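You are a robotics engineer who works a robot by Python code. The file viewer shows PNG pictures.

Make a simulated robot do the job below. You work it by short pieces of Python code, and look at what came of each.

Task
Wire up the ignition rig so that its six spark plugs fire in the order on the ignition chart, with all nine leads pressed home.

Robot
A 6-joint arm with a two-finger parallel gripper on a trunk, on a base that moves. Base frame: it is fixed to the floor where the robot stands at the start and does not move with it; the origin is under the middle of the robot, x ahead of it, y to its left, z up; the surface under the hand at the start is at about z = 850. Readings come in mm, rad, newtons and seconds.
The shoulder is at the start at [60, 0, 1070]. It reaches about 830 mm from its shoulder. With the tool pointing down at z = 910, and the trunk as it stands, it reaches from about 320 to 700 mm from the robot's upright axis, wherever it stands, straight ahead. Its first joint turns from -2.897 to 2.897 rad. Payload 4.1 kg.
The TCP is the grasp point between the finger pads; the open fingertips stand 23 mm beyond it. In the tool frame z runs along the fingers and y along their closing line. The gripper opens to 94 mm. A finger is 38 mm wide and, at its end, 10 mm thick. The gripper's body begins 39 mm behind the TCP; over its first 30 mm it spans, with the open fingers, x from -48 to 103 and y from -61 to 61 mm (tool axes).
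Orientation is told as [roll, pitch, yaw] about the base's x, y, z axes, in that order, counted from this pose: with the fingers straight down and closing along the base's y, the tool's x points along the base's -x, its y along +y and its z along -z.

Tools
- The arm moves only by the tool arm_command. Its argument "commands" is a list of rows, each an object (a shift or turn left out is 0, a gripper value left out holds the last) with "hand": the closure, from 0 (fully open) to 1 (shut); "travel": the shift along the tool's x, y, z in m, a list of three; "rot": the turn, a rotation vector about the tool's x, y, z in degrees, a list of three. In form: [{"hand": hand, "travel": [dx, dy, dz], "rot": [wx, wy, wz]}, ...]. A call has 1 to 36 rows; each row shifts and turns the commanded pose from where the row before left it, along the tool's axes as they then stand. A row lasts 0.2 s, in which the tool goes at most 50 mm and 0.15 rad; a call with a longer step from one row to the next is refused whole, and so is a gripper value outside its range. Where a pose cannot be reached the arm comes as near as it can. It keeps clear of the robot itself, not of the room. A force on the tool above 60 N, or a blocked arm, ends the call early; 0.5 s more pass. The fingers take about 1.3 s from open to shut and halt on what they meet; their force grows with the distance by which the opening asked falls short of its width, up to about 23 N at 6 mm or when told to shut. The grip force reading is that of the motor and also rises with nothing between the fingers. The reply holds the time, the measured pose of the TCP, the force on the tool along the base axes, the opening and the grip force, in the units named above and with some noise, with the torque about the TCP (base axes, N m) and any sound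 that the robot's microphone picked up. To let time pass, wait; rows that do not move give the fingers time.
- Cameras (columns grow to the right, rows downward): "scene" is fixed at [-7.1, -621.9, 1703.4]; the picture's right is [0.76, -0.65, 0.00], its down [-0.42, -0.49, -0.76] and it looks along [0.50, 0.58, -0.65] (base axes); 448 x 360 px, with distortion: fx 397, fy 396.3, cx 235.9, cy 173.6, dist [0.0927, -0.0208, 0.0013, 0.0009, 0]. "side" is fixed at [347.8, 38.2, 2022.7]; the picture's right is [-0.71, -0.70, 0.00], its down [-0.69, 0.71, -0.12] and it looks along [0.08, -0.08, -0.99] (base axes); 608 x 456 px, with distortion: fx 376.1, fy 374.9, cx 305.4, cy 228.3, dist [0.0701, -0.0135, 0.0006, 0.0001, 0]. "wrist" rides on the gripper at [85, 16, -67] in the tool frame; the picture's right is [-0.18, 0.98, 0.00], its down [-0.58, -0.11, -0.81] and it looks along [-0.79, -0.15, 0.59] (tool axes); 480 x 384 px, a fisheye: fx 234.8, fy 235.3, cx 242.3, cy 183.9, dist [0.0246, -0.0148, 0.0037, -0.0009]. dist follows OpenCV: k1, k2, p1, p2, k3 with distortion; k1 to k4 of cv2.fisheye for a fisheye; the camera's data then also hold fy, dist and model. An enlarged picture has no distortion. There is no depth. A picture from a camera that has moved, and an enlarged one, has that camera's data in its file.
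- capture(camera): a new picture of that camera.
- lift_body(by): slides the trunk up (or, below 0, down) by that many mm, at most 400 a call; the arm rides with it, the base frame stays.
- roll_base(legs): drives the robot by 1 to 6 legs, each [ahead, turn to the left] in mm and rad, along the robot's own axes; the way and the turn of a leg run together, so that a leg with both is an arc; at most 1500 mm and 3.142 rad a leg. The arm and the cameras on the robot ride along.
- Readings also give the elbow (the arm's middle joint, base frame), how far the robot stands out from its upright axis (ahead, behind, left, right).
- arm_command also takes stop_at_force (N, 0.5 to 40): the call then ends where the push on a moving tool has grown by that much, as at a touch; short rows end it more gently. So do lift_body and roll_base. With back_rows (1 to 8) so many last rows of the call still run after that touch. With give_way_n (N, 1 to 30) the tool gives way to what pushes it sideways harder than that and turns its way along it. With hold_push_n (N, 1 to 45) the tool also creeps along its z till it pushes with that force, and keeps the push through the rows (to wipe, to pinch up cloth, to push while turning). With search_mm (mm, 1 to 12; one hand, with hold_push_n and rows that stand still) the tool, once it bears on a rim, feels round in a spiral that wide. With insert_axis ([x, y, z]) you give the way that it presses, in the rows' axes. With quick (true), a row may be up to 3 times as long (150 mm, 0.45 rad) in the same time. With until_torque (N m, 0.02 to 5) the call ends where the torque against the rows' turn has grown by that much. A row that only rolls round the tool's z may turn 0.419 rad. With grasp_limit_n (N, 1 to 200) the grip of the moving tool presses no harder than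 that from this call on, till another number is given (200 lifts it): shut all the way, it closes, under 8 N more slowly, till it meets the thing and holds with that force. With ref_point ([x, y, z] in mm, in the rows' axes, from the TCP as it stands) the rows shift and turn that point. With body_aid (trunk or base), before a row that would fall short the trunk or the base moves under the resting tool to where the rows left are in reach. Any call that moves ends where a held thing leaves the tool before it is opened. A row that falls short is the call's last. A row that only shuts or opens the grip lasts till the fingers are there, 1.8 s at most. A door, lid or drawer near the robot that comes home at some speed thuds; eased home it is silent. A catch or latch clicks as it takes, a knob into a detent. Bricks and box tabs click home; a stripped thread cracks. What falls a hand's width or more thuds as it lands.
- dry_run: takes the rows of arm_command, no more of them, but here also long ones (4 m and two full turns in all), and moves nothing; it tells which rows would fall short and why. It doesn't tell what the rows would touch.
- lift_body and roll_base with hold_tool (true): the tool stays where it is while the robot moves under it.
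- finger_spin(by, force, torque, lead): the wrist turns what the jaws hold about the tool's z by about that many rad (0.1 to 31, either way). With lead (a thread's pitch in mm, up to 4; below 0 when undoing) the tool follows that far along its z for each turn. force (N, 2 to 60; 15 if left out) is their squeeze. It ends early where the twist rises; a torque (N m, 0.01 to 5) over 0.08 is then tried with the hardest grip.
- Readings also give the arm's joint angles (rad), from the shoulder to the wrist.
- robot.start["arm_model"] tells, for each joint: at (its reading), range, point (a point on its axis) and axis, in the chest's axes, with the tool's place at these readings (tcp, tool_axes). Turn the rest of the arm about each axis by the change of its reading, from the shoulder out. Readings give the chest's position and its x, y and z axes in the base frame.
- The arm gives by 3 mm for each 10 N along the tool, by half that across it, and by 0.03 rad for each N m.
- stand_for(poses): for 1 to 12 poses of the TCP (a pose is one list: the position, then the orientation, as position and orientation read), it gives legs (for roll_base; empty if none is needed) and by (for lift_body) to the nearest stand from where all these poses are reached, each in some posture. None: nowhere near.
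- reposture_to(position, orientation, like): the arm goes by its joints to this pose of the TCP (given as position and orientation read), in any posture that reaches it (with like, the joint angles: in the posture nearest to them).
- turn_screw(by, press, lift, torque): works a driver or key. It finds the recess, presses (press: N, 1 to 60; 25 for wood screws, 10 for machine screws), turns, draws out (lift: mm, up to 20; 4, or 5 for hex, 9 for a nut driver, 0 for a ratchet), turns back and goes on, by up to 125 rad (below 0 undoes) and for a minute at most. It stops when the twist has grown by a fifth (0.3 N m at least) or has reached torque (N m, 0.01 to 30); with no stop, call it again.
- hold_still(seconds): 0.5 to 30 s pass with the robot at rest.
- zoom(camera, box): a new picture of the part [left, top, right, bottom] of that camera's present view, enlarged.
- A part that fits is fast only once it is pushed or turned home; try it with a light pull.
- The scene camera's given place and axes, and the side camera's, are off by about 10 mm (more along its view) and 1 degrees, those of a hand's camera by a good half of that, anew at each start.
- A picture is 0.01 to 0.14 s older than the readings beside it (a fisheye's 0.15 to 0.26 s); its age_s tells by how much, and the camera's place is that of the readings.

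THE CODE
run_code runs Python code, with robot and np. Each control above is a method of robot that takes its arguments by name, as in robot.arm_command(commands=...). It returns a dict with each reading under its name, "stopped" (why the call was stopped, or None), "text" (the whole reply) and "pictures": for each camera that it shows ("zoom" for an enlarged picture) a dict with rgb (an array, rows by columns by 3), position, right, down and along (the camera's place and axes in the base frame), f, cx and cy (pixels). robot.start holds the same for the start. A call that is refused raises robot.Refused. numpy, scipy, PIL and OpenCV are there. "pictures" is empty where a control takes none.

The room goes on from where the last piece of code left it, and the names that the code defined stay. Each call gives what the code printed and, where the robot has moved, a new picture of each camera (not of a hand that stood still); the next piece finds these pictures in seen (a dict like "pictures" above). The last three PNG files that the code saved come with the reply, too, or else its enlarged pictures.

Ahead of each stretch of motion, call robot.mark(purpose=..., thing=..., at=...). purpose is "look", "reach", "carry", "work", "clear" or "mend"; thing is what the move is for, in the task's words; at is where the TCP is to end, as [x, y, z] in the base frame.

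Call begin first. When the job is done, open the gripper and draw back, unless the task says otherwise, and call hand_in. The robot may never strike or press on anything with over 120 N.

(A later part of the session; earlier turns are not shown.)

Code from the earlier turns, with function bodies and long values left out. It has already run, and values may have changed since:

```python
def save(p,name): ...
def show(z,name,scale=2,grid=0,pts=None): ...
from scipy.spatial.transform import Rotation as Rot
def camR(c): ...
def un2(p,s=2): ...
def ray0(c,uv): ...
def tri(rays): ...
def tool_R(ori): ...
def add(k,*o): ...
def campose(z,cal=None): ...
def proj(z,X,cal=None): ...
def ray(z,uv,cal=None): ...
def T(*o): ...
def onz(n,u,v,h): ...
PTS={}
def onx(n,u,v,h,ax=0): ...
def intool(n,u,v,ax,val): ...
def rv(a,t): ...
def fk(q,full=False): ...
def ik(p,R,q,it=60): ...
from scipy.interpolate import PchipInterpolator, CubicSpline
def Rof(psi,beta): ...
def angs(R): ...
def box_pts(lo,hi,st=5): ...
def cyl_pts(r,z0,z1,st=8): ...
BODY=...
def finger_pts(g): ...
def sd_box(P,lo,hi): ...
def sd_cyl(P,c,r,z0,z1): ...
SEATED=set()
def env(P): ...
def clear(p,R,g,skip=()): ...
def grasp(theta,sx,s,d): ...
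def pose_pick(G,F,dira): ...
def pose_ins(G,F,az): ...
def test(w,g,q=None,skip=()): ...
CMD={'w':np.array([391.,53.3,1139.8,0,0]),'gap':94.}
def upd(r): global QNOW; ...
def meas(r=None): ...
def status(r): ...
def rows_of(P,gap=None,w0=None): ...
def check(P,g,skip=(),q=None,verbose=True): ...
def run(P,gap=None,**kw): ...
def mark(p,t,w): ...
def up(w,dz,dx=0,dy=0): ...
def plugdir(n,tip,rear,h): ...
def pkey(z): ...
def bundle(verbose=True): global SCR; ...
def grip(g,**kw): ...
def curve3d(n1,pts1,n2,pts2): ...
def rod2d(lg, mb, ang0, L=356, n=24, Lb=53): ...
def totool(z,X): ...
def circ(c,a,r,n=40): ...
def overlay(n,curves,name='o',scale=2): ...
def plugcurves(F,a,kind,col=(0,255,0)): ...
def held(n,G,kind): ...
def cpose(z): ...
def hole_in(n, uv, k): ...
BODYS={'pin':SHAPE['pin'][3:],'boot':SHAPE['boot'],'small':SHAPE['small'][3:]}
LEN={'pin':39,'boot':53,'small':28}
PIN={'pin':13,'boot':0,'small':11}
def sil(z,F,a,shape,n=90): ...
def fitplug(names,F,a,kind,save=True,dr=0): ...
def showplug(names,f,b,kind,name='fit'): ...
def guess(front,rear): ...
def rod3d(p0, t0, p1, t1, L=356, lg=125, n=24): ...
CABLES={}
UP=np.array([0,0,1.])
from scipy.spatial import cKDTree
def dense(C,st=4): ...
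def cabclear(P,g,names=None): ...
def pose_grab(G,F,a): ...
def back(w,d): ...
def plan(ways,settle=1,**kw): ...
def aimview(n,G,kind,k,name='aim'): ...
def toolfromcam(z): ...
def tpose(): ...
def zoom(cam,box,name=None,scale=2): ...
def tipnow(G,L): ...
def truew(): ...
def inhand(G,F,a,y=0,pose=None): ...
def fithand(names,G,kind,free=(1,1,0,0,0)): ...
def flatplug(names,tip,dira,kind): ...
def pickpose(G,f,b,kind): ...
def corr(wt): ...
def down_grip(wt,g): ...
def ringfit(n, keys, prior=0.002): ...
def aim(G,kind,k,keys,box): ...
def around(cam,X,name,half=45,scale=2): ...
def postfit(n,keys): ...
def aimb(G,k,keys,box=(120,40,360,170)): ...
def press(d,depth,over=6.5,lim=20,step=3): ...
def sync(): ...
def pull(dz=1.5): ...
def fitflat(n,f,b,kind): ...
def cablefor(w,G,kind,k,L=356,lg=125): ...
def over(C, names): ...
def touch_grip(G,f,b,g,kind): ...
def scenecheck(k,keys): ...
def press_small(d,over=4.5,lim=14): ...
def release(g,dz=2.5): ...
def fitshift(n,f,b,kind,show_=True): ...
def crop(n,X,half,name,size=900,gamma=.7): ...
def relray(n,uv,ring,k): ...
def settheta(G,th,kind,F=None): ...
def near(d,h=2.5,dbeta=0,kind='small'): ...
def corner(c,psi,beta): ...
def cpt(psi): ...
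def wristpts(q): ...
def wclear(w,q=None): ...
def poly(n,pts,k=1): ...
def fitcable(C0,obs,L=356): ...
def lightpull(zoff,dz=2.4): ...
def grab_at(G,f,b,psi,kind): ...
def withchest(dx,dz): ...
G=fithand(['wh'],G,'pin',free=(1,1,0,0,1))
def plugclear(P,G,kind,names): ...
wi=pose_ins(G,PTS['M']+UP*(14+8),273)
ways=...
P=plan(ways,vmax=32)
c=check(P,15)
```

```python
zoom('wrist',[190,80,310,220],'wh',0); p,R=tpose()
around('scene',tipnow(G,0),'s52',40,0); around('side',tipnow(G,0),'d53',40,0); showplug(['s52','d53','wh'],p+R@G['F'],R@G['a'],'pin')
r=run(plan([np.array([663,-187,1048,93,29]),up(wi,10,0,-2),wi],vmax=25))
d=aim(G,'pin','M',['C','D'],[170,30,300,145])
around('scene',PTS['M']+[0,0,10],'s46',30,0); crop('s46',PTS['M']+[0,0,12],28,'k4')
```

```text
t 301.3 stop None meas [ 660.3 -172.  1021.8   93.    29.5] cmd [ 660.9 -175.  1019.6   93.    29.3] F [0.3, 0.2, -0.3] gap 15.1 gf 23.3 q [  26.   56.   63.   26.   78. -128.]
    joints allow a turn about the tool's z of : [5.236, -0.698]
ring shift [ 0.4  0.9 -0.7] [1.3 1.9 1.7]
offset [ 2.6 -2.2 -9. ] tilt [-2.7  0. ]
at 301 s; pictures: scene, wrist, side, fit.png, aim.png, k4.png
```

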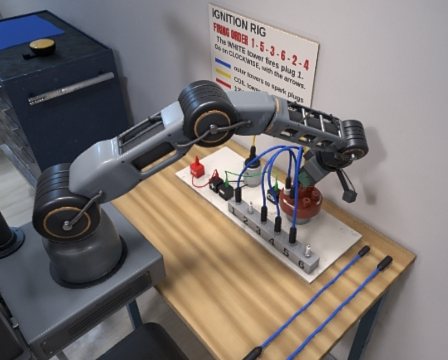

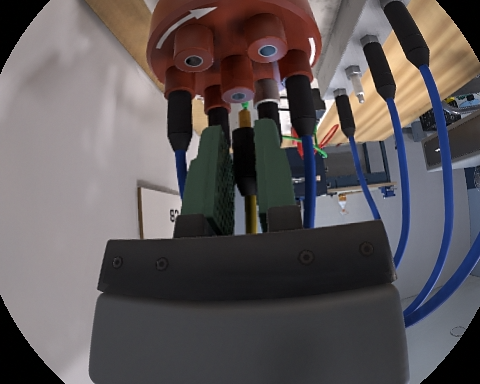

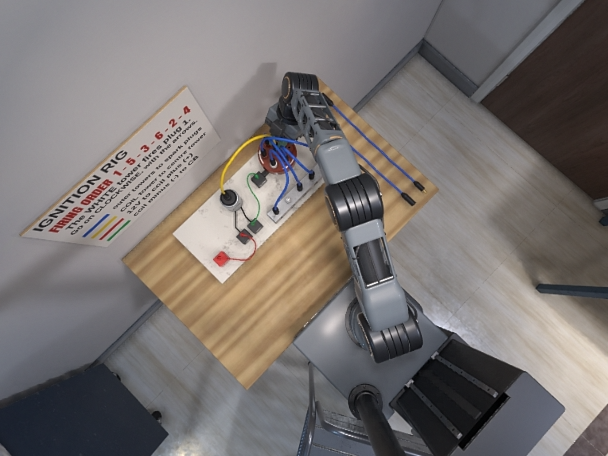

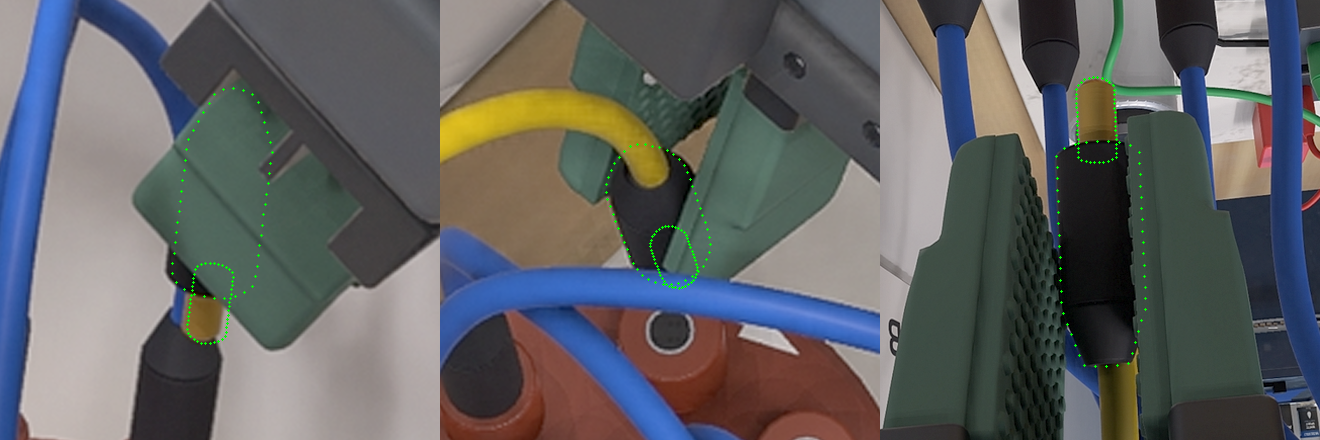

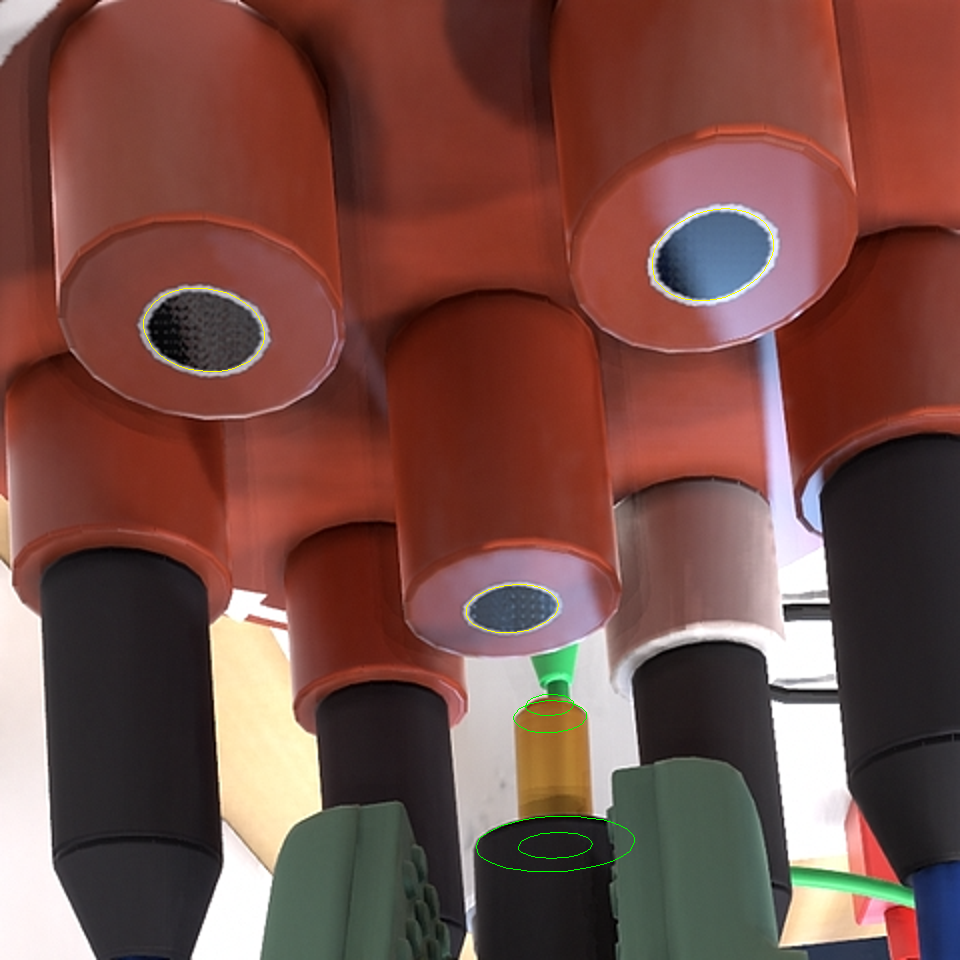

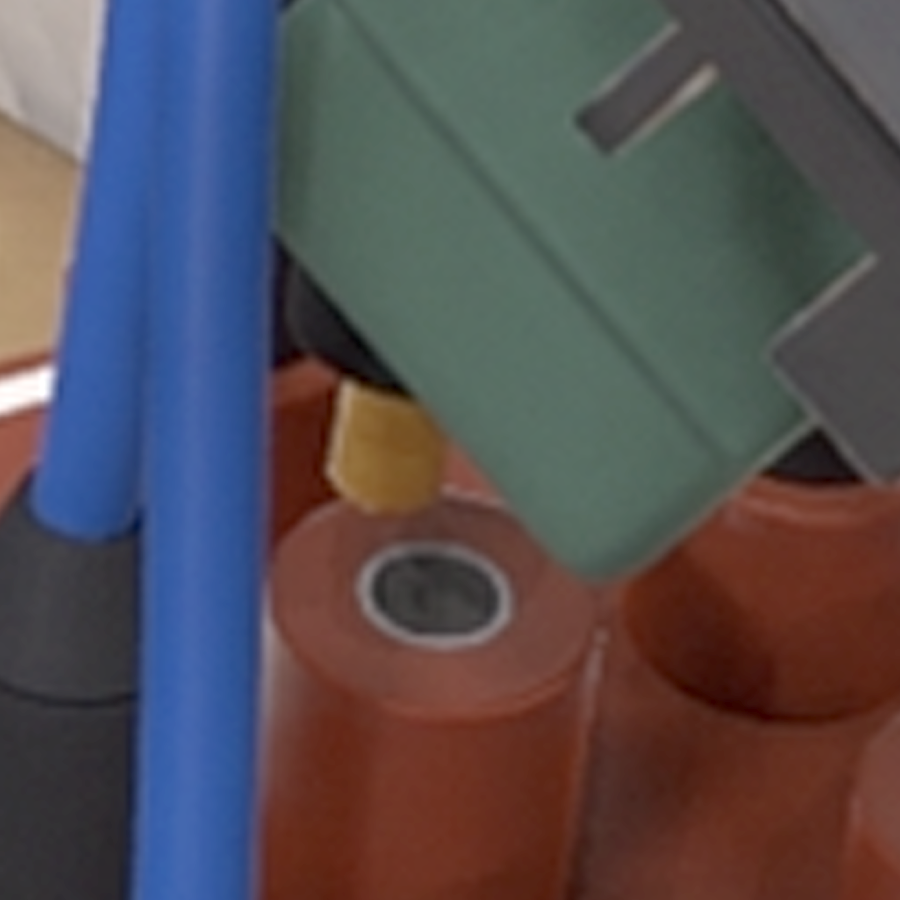

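```python
x,e=tri([relray('k4',(385,489),(436,595),'M'),relray('wa',(552,706),(513,608),'M')]); d2=PTS['M']-x; print(d2,e,d)
mark('work','yellow lead, press into the centre tower',up(CMD['w'],-23))
near((d+2*d2)/3-[.3,0,0],3.2,kind='pin')
d=aim(G,'pin','M',['C','D'],[170,30,300,145])
around('scene',PTS['M']+[0,0,10],'s46',30,0); crop('s46',PTS['M']+[0,0,12],28,'k4')
```

```text
[ 2.7 -2.9 -8.8] [np.float64(0.05812166212077614), np.float64(0.058121662120777726)] [ 2.6 -2.2 -9. ]
t 302.3 stop None meas [ 663.3 -176.2 1015.6   93.    29.3] cmd [ 663.3 -177.7 1013.9   93.    29.3] F [0.4, -0.7, -0.5] gap 15.1 gf 22.9 q [  26.   57.   61.   26.   79. -128.]
    mean force : [-0.12, -0.19, -0.22]
    joints allow a turn about the tool's z of : [5.236, -0.698]
ring shift [ 0.7  0.9 -0.8] [1.  1.9 1.3]
offset [ 0.1  1.8 -3.6] tilt [-2.7  0. ]
at 302 s; pictures: scene, wrist, side, aim.png, k4.png
```

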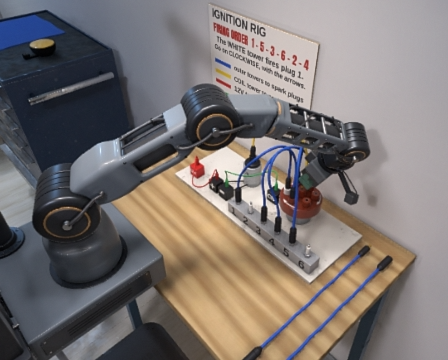

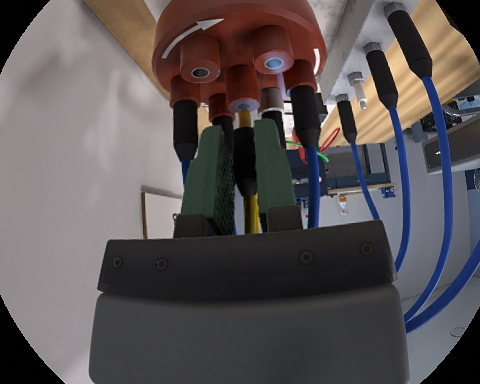

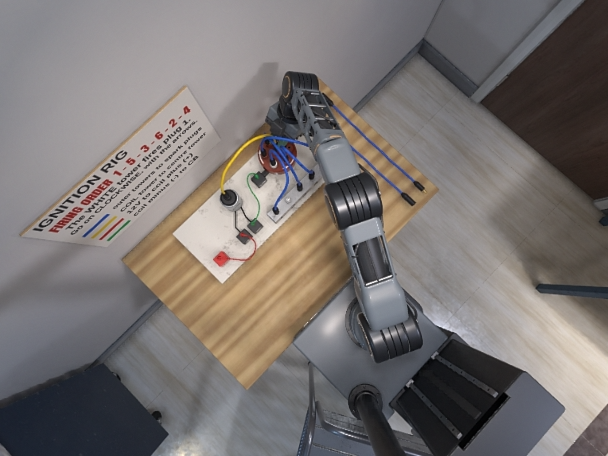

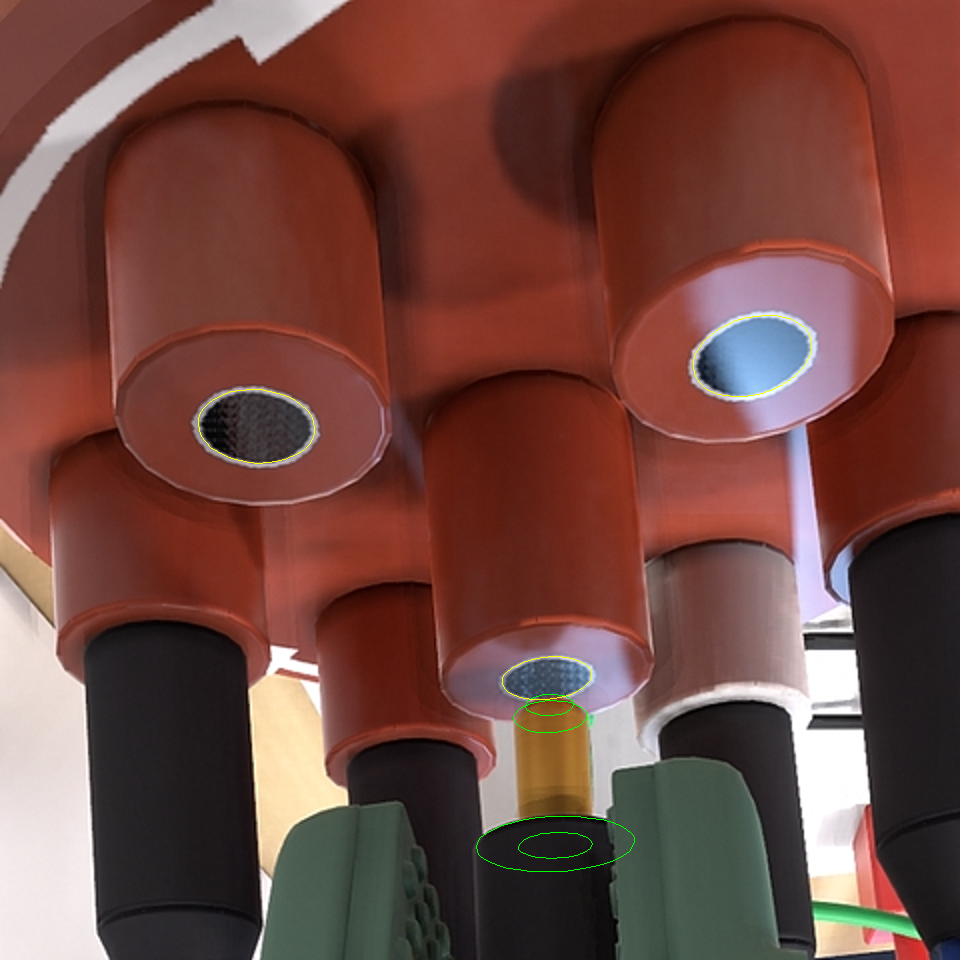

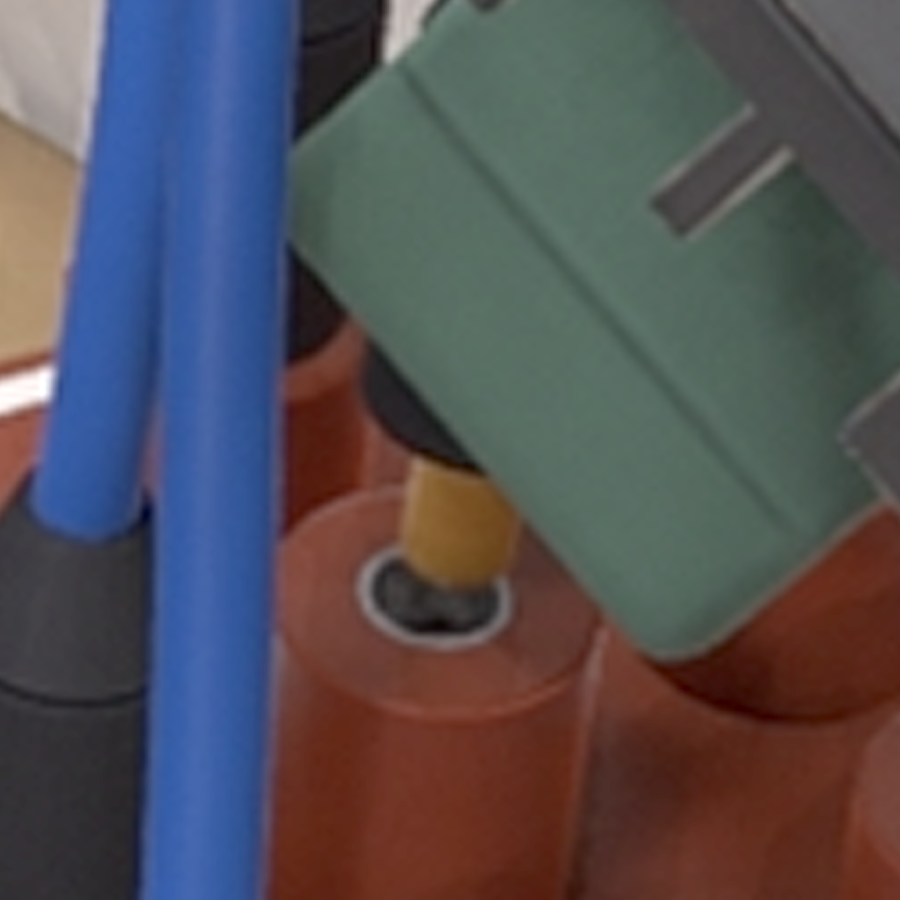

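```python
x,e=tri([relray('k4',(458,566),(436,595),'M'),relray('wa',(552,706),(548,678),'M')]); d2=PTS['M']-x; print(d2,e,d)
dd=((d+2*d2)/3-[.3,0,0])*[1,.85,1]
zoff=meas()[2]-CMD['w'][2]
r=press(dd,14,step=2.5)
zoom('wrist',[170,60,300,175],'wa',2); around('scene',PTS['M']+[0,0,10],'s46',30,0); crop('s46',PTS['M']+[0,0,12],28,'k4')
```

```text
[ 0.2  1.5 -3.6] [np.float64(0.0013082650820255923), np.float64(0.0013082650818419875)] [ 0.1  1.8 -3.6]
t 305.1 stop None meas [ 662.5 -174.1  997.7   93.2   29.9] cmd [ 663.2 -176.3  989.9   93.    29.3] F [-3.9, 1.2, 15.2] gap 15.1 gf 23.2 q [  26.   59.   60.   27.   78. -129.]
    mean force : [-4.3, 1.19, 14.52]
    joints allow a turn about the tool's z of : [5.236, -0.698]
    heard : snap
went 16.8 of 17.6
at 305 s; pictures: scene, wrist, side, wa.png, k4.png
```

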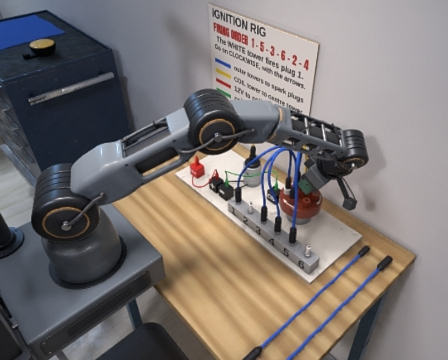

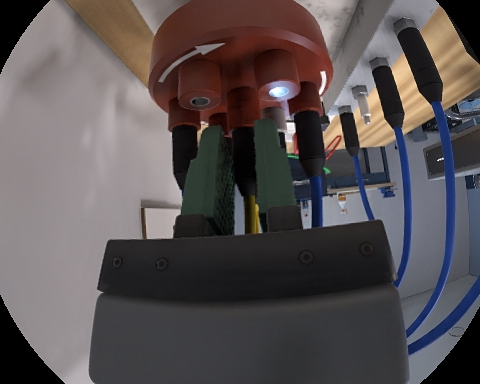

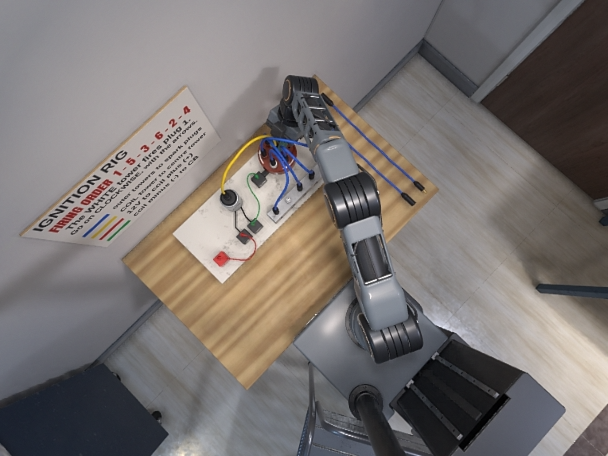

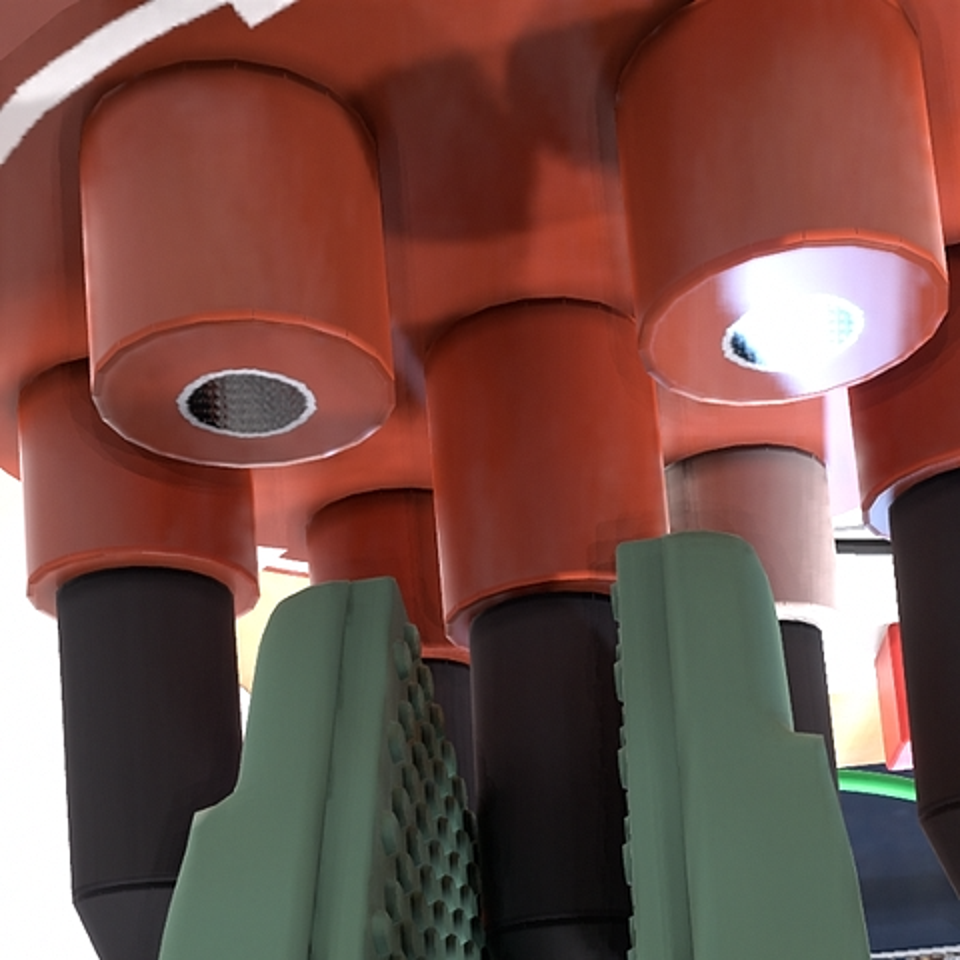

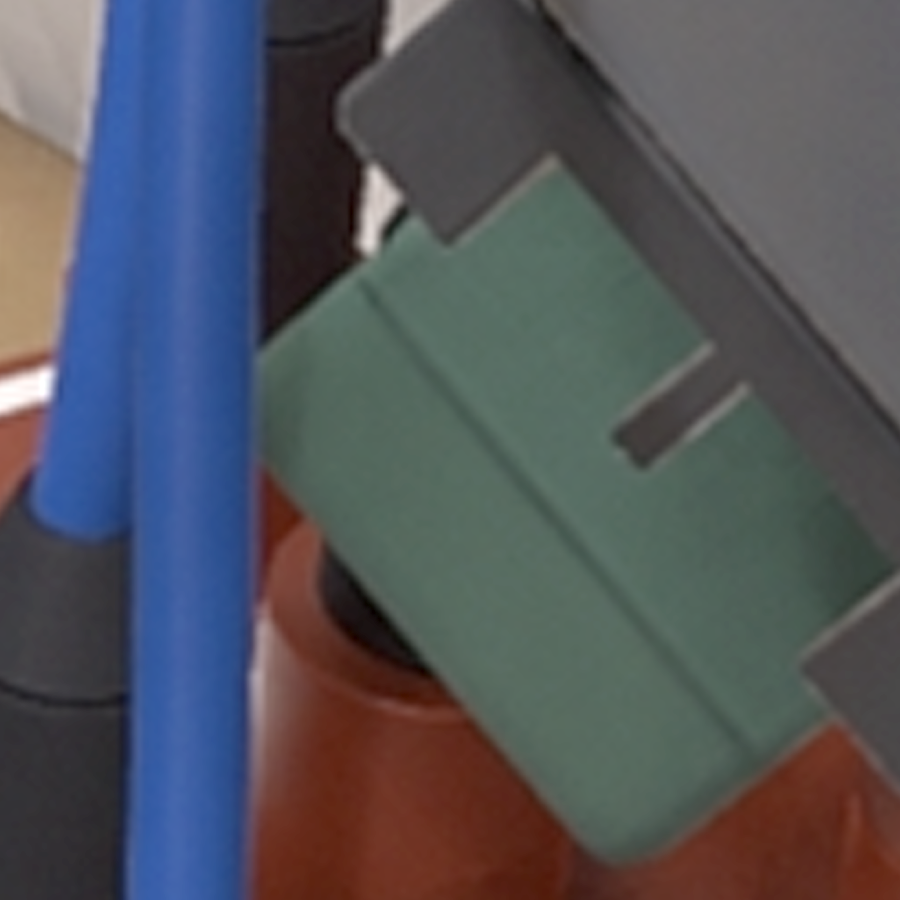

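```python
SEATED.add('M'); del CABLES['Y']
around('scene',(700,-350,858),'s51',45,0); around('side',(700,-350,858),'d51',45,1)
zoom('side',[290,70,450,230],'d57',1.6)
print(onz('d51',1,1,858))
Gp=grasp(30,1,21,7.2); Gp['F'][1]=-.15
f=np.array([704.4,-349.5,857.5]); b=np.array([1.,0,0]); wg=pickpose(Gp,f,b,'pin'); wg[3]=180; print(wg)
for g in [(45,50,100,-50,-45,-150),(45,50,100,130,45,30)]:
    t=test(wg,24,np.radians(g)); print(t,wclear(wg,np.radians(t[0])))
wg6=pickpose(grasp(30,1,27,8.2),np.array([718,-403,858.5]),b,'boot'); wg6[3]=180; print(test(wg6,26,np.radians((45,50,100,-50,-45,-150))))
```

```text
[ 909.2 -327.8  858. ]
[ 673.  -349.6  878.3  180.   -60. ]
([42, 70, 76, -66, -39, -144], np.float64(0.0), [(0.3, 'finger', 'table'), (5.2, 'finger', 'board'), (10.7, 'body', 'rail'), (11.7, 'block', 'table')]) [(17.2, 'rail'), (23.9, 'P6'), (39.4, 'board'), (43.9, 'table')]
([42, 70, 76, 114, 39, 36], np.float64(0.0), [(0.3, 'finger', 'table'), (5.2, 'finger', 'board'), (10.7, 'body', 'rail'), (11.7, 'block', 'table')]) [(17.2, 'rail'), (24.1, 'P6'), (39.4, 'board'), (43.9, 'table')]
([46, 77, 61, -80, -39, -130], np.float64(0.0), [(0.3, 'finger', 'table'), (11.7, 'block', 'table'), (23.5, 'body', 'table'), (34.7, 'body', 'board')])
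at 305 s; pictures: d51.png, d57.png
```

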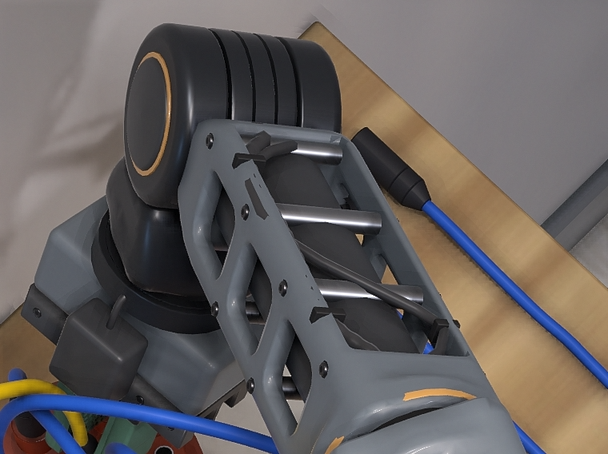

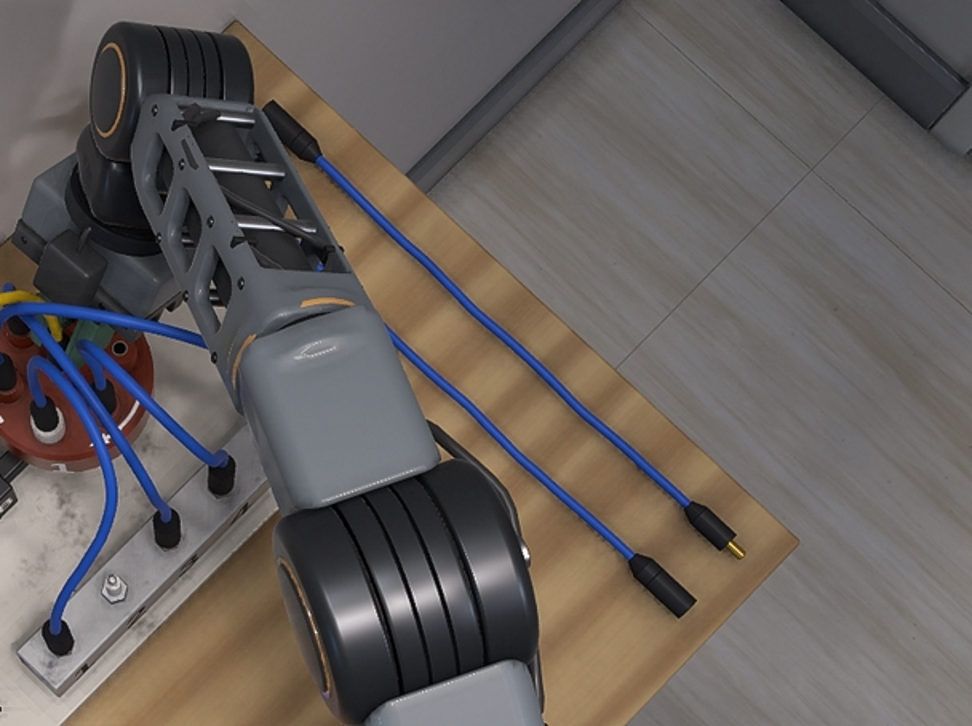

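```python
def qof(w,q): return ik(np.array(w[:3],float),Rof(*w[3:]),q,300)[0]
def jointpath(qs,vmax=38,wmax=7.5,jmax=9):
    qs=np.array(qs); u=np.concatenate([[0],np.cumsum(np.abs(np.diff(qs,axis=0)).max(1)**.8)])
    S=PchipInterpolator(u,qs)(np.linspace(0,u[-1],400)); FK=[fk(q) for q in S]
    ds=[max(np.linalg.norm(b[0]-a[0])/vmax,np.degrees(Rot.from_matrix(a[1].T@b[1]).magnitude())/wmax,np.degrees(np.abs(q1-q0).max())/jmax) for a,b,q0,q1 in zip(FK,FK[1:],S,S[1:])]
    s=np.concatenate([[0],np.cumsum(ds)]); n=int(np.ceil(s[-1])); c=np.linspace(0,s[-1],n+1)[1:]
    return np.stack([np.interp(c,s,S[:,j]) for j in range(6)],1)
def PR(P): return [(np.array(x[:3],float),Rof(*x[3:])) for x in P]
def rows_pr(L,gap=None,w0=None):
    p,R=PR([CMD['w'] if w0 is None else w0])[0]; rows=[]
    for p1,R1 in L:
        row={'travel':(R.T@(p1-p)/1000).tolist(),'rot':np.degrees(Rot.from_matrix(R.T@R1).as_rotvec()).tolist()}
        if gap is not None: row['hand']=float(1-gap/94)
        rows.append(row); p,R=p1,R1
    return rows
def checkpr(L,g,names,skip=()):
    Pt=np.vstack([BODY[k] for k in BODY if k!='wrist']+[finger_pts(g)]); tr=cKDTree(Pt); C=np.vstack([dense(CABLES[k]) for k in names])
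    for p,R in L:
        cl=[c for c in clear(p,R,g,skip) if c[1]!='wrist'][:1]
        print(p.round(),'z',R[:,2].round(2),cl,'cab',int(tr.query((C-p)@R)[0].min()-3.5))
CABLES['Y']=np.array([[664,39,1003],[666,30,1050],[668,0,1100],[668,-50,1130],[665,-110,1128],[660,-145,1105],[659,-157,1060],[659,-155,1003.]])
w0=up(CMD['w'],8)
wa=np.array([660,-250,1085,100,22]); wb=up(wg,95,-12,-4)
P1=plan([back(w0,30),wa],w0=w0,settle=0); qa=check(P1,22,skip=('M',))['q']
qb=qof(wb,np.radians([42,60,76,-66,-39,-144])); qh=qof(up(wg,23),qb); print(np.degrees(qa).round(),np.degrees(qb).round())
Q=jointpath([qa,qb]); L=[fk(q) for q in Q]; print(np.degrees(Q[:,3:]).round().tolist())
checkpr(PR(P1)+L,24,['A','B','E','Y'],('M',))
```

```text
rows 5 ikerr 0.000 limit margin [134.  58.  39. 138.  22.  41.] max dq 7 min|q6| 79 qend [  30.   60.   41.   17.   93. -131.] clear [(6.6, 'finger', 'B', 0), (25.0, 'finger', 'B', 1), (46.3, 'wrist', 'wall', 4)]
[  30.   60.   41.   17.   93. -131.] [  43.   56.   85.  -73.  -38. -136.]
[[12.0, 86.0, -132.0], [7.0, 79.0, -132.0], [1.0, 71.0, -132.0], [-4.0, 64.0, -133.0], [-9.0, 56.0, -133.0], [-14.0, 48.0, -133.0], [-19.0, 41.0, -133.0], [-24.0, 33.0, -134.0], [-30.0, 26.0, -134.0], [-35.0, 18.0, -134.0], [-40.0, 11.0, -134.0], [-45.0, 4.0, -135.0], [-50.0, -4.0, -135.0], [-54.0, -11.0, -135.0], [-59.0, -18.0, -135.0], [-64.0, -25.0, -136.0], [-69.0, -32.0, -136.0], [-73.0, -38.0, -136.0]]
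[ 664. -182. 1009.] z [-0.   0.5 -0.9] [(5.6, 'finger', 'B')] cab 5
[ 664. -196. 1031.] z [-0.   0.5 -0.9] [(24.7, 'finger', 'B')] cab 12
[ 663. -221. 1060.] z [-0.   0.4 -0.9] [(56.7, 'body', 'wall')] cab 31
[ 661. -240. 1077.] z [-0.1  0.4 -0.9] [(55.8, 'body', 'wall')] cab 52
[ 660. -250. 1085.] z [-0.1  0.4 -0.9] [(55.6, 'body', 'wall')] cab 58
[ 660. -276. 1066.] z [-0.   0.2 -1. ] [(59.0, 'body', 'wall')] cab 71
[ 659. -303. 1050.] z [-0.   0.1 -1. ] [(63.0, 'body', 'wall')] cab 83
[ 658. -329. 1037.] z [ 0.  0. -1.] [(65.7, 'body', 'wall')] cab 97
[ 656. -355. 1026.] z [ 0.1 -0.1 -1. ] [(68.3, 'body', 'wall')] cab 110
[ 655. -379. 1018.] z [ 0.1 -0.2 -1. ] [(70.6, 'body', 'wall')] cab 119
[ 654. -401. 1012.] z [ 0.1 -0.3 -0.9] [(72.5, 'body', 'wall')] cab 128
[ 655. -419. 1008.] z [ 0.2 -0.4 -0.9] [(73.9, 'body', 'wall')] cab 127
[ 656. -433. 1005.] z [ 0.3 -0.5 -0.8] [(75.0, 'body', 'wall')] cab 125
[ 659. -444. 1003.] z [ 0.3 -0.5 -0.8] [(75.9, 'body', 'wall')] cab 124
[ 663. -450. 1002.] z [ 0.4 -0.5 -0.8] [(77.0, 'body', 'wall')] cab 122
[ 666. -451. 1000.] z [ 0.5 -0.5 -0.7] [(75.4, 'finger', 'wall')] cab 119
[ 670. -448.  997.] z [ 0.6 -0.5 -0.7] [(71.1, 'finger', 'wall')] cab 116
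[ 673. -440.  994.] z [ 0.6 -0.5 -0.6] [(68.0, 'finger', 'wall')] cab 111
[ 675. -429.  990.] z [ 0.7 -0.4 -0.6] [(66.6, 'finger', 'wall')] cab 106
[ 675. -414.  986.] z [ 0.8 -0.3 -0.6] [(67.6, 'finger', 'wall')] cab 100
[ 673. -396.  982.] z [ 0.8 -0.2 -0.5] [(71.3, 'finger', 'wall')] cab 96
[ 668. -376.  977.] z [ 0.8 -0.1 -0.5] [(77.5, 'body', 'P6')] cab 84
[ 661. -354.  973.] z [ 0.9 -0.  -0.5] [(62.9, 'body', 'P6')] cab 71
at 305 s; pictures: none, as the robot has not moved
```

```python
mark('work','yellow lead, light pull on the centre plug',CMD['w'])
lightpull(zoff,3.2)
mark('clear','yellow lead, centre plug',wa)
release(21,-2.2)
w0=CMD['w'].copy()
P1=plan([back(w0,30),np.array([661,-232,1078,98,24])],settle=0); qa=check(P1,21,skip=('M',))['q']
Q=jointpath([qa,qb]); L=[fk(q) for q in Q]; print(np.degrees(Q[:,4]).round().tolist())
P3=plan([up(wg,23)],w0=wb)
ALL=PR(P1)+L[:-1]+PR([wb])+PR(P3); print(len(ALL))
print(robot.dry_run(commands=rows_pr(ALL))['text'])
zoom('wrist',[170,60,300,175],'wa',2)
```

```text
t 306.0 stop None meas [ 662.7 -173.6  997.9   93.1   29.3] cmd [ 663.2 -176.3  999.2   93.    29.3] F [-2.8, -0.5, -3.3] gap 15.1 gf 23.1 q [  26.   59.   61.   26.   77. -129.]
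    mean force : [-3.49, -0.01, -3.57]
    joints allow a turn about the tool's z of : [5.236, -0.698]
rose 0.1
t 306.4 stop None meas [ 662.6 -173.7  997.9   93.1   29.3] cmd [ 663.2 -176.3  997.    93.    29.3] F [-2.5, 0.7, 0.8] gap 15.1 gf 23.2 q [  26.   59.   61.   26.   77. -129.]
    joints allow a turn about the tool's z of : [5.236, -0.698]
t 307.2 stop None meas [ 663.4 -174.2  997.1   93.2   29.5] cmd [ 663.2 -176.3  997.    93.    29.3] F [0.2, 0.5, 0.2] gap 21.1 gf 0.1 q [  26.   59.   60.   26.   77. -129.]
    mean force : [-1.1, 0.71, 1.03]
    joints allow a turn about the tool's z of : [5.236, -0.698]
rows 5 ikerr 0.000 limit margin [134.  59.  45. 138.  25.  42.] max dq 5 min|q6| 79 qend [  30.   58.   47.   19.   90. -130.] clear [(6.2, 'finger', 'B', 0), (17.7, 'finger', 'B', 1), (47.0, 'wrist', 'wall', 4)]
[83.0, 76.0, 69.0, 62.0, 54.0, 47.0, 39.0, 32.0, 25.0, 17.0, 10.0, 3.0, -4.0, -11.0, -18.0, -25.0, -32.0, -38.0]
28
every row is in reach
at 307 s; pictures: scene, wrist, side, wa.png
```

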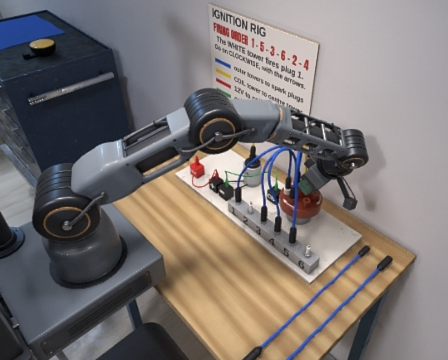

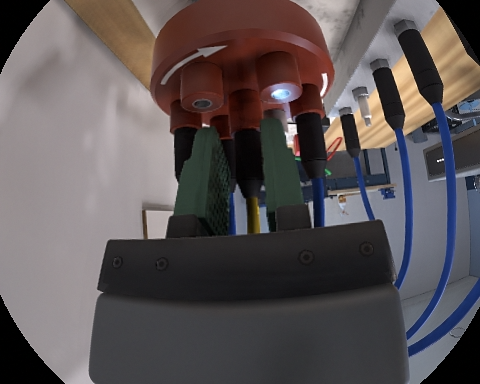

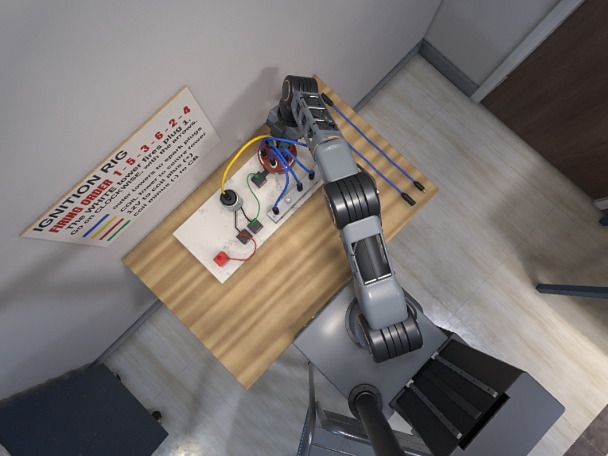

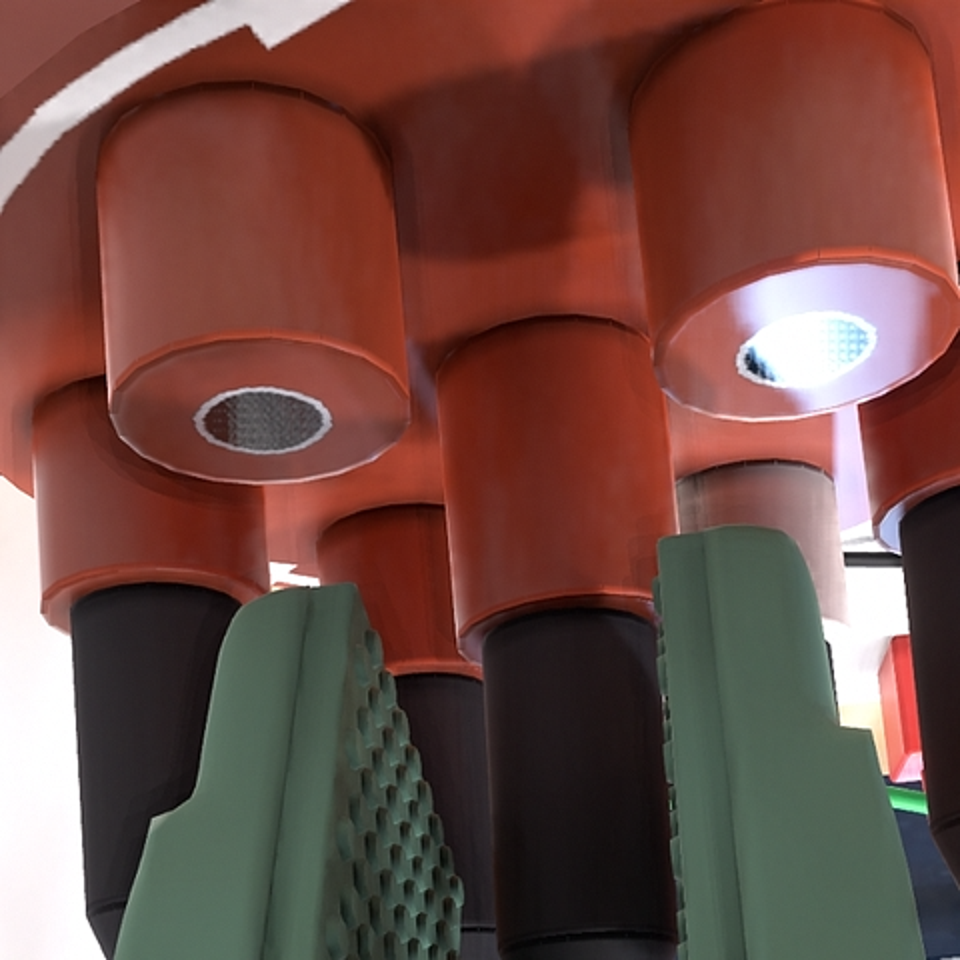

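```python
def runpr(L,wend,gap=None):
    r=robot.arm_command(commands=rows_pr(L,gap)); upd(r); CMD['w']=np.array(wend,float)
    if r['stopped']: CMD['w']=meas(r)
    status(r); return r
r=run(P1[:3],gap=21)
mark('reach','blue lead for plug 2, tower plug',wg)
r=runpr(PR(P1[3:])+L[:-1]+PR([wb]),wb,gap=24)
print(truew())
around('scene',(700,-350,858),'s51',45,0); zoom('wrist',[180,60,320,220],'w40',0); f,b=fitflat('w40',f,b,'pin')
around('scene',(640,-110,1040),'sc1',140,2); around('side',(640,-110,1060),'sd1',130,1.6)
```

```text
t 308.4 stop None meas [ 665.3 -210.2 1053.4   94.9   27.7] cmd [ 663.6 -210.9 1051.8   94.8   27.5] F [-0.1, -0.7, 0.1] gap 21.1 gf 0.1 q [  29.   58.   52.   23.   87. -128.]
    joints allow a turn about the tool's z of : [5.236, -0.698]
t 313.0 stop None meas [ 660.1 -353.5  978.9  180.1  -60. ] cmd [ 661.  -353.6  973.3  180.   -60. ] F [-0.4, 0.7, 0.2] gap 24.0 gf 0.1 q [  43.   55.   86.  -74.  -39. -136.]
    joints allow a turn about the tool's z of : [5.411, -0.524]
[ 658.5 -354.1  977.3  180.2  -60. ]
flat F [ 705.2 -350.2  857.5] dir 0.0 moved [ 0.8 -0.8  0. ]
at 313 s; pictures: scene, wrist, side, fit.png, sc1.png, sd1.png
```

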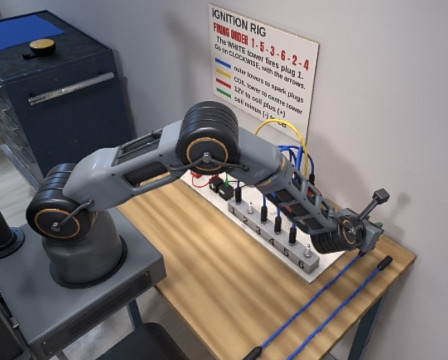

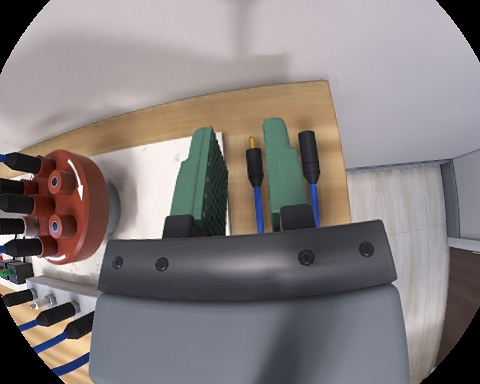

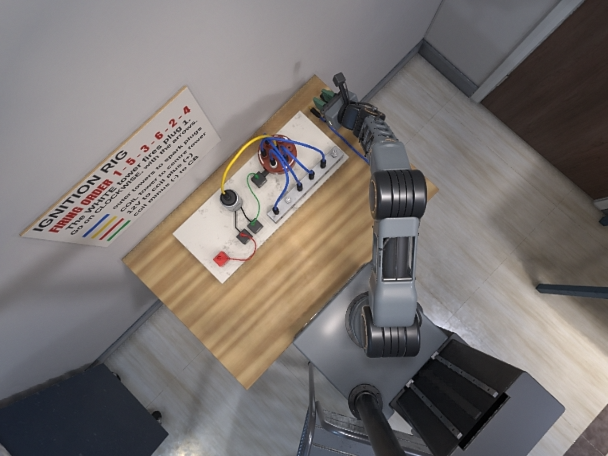

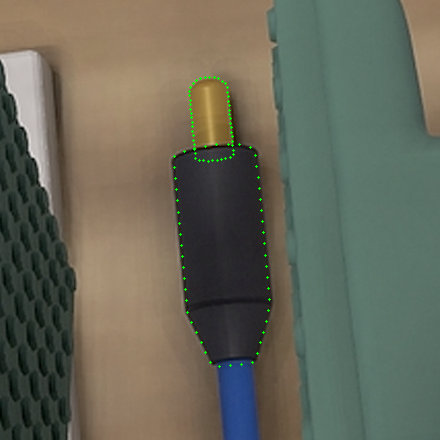

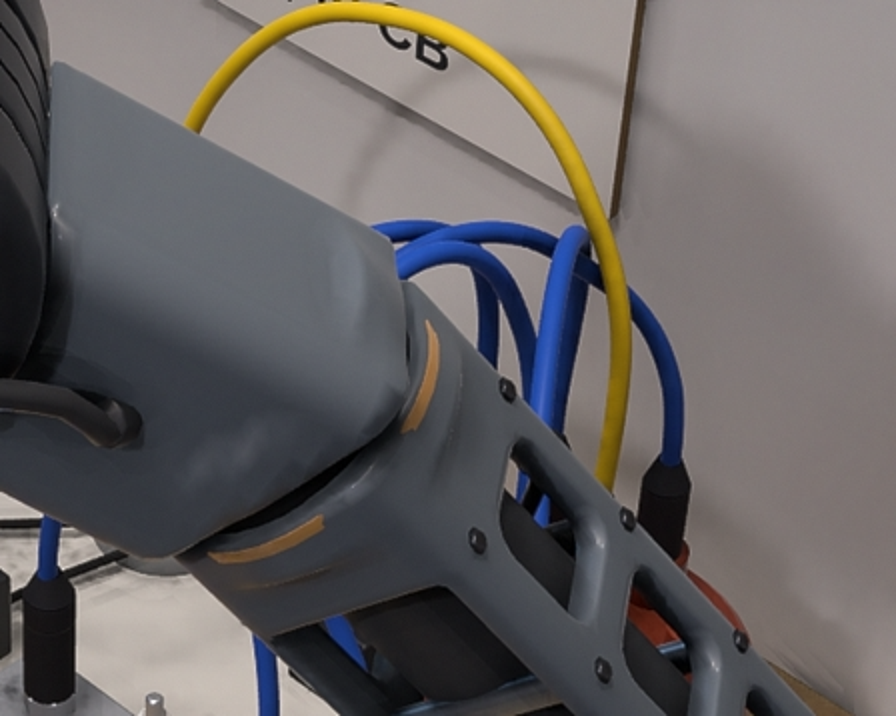

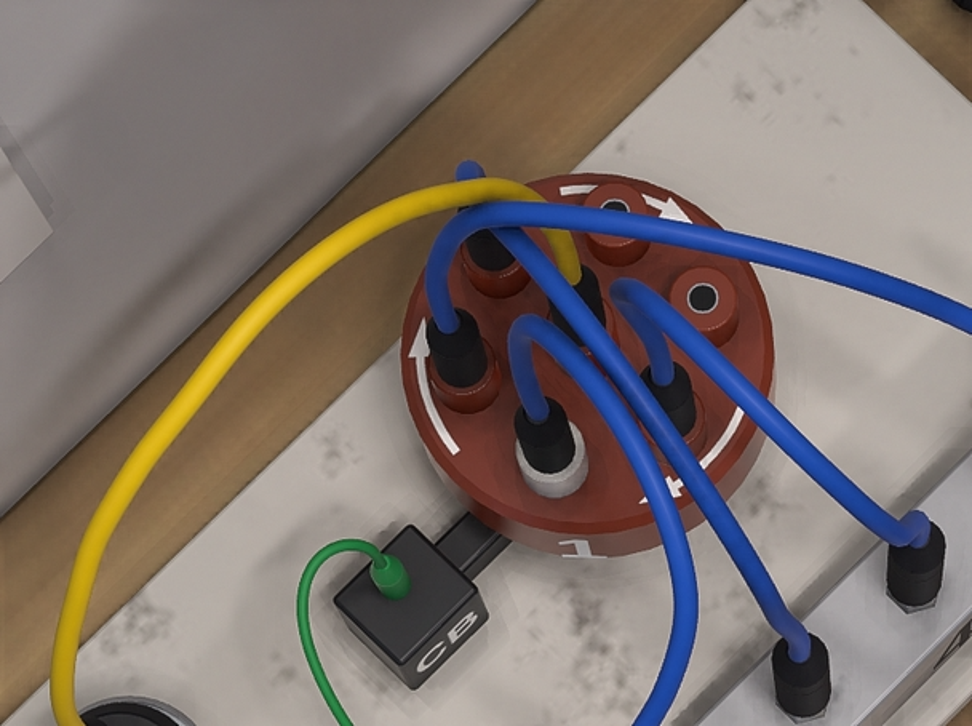

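```python
wt=pickpose(Gp,f,b,'pin'); wt[3]=180+(wt[3]-180+180)%360-180; print(wt)
r=run(plan([up(corr(wt),20)],settle=0),gap=24)
G=touch_grip(Gp,f,b,24,'pin')
```

```text
[ 673.8 -350.4  878.3  180.   -60. ]
t 314.4 stop None meas [ 677.1 -350.9  899.   180.1  -60.1] cmd [ 676.3 -350.   894.2  180.   -60. ] F [0.7, 0.3, 0.4] gap 24.0 gf 0.1 q [  42.   67.   77.  -68.  -39. -142.]
    joints allow a turn about the tool's z of : [5.411, -0.524]
t 315.5 stop None meas [ 673.7 -350.4  880.5  180.1  -60.1] cmd [ 673.1 -349.5  878.3  180.   -60. ] F [0.2, 0.9, -0.7] gap 24.0 gf 0.1 q [  42.   70.   76.  -67.  -39. -144.]
    joints allow a turn about the tool's z of : [5.411, -0.349]
flat F [ 705.4 -352.3  857.5] dir -0.1 moved [ 0.2 -2.  -0.1]
t 317.3 stop stopped in row 6: the force on the tool changed by as much as was asked; the commanded pose now lies on the row's line, as far along as the tool got meas [ 675.4 -351.1  877.8  180.1  -60.1] cmd [ 675.4 -351.1  877.8  180.1  -60.1] F [0.8, -0.1, 0.6] gap 24.0 gf 0.1 q [  42.   70.   75.  -67.  -39. -143.]
    joints allow a turn about the tool's z of : [5.411, -0.524]
    stopped in row 6 : the force on the tool changed by as much as was asked; the commanded pose now lies on the row's line, as far along as the tool got
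true [ 674.9 -351.   878.1  180.2  -60. ] aim [ 674.  -352.4  878.3  180.   -60. ]
t 318.1 stop None meas [ 675.3 -350.9  877.9  180.1  -60.1] cmd [ 675.4 -351.1  877.8  180.1  -60.1] F [-0.1, -0.6, 0.7] gap 14.8 gf 23.4 q [  42.   70.   75.  -67.  -39. -143.]
    mean force : [0.35, 0.41, 1.1]
    joints allow a turn about the tool's z of : [5.411, -0.524]
in hand F [-1.3  0.4 37. ] theta 30.0 moved [ 0.7 -0. ]
s = 21.0
at 318 s; pictures: scene, wrist, side, fit.png, o1.png
```

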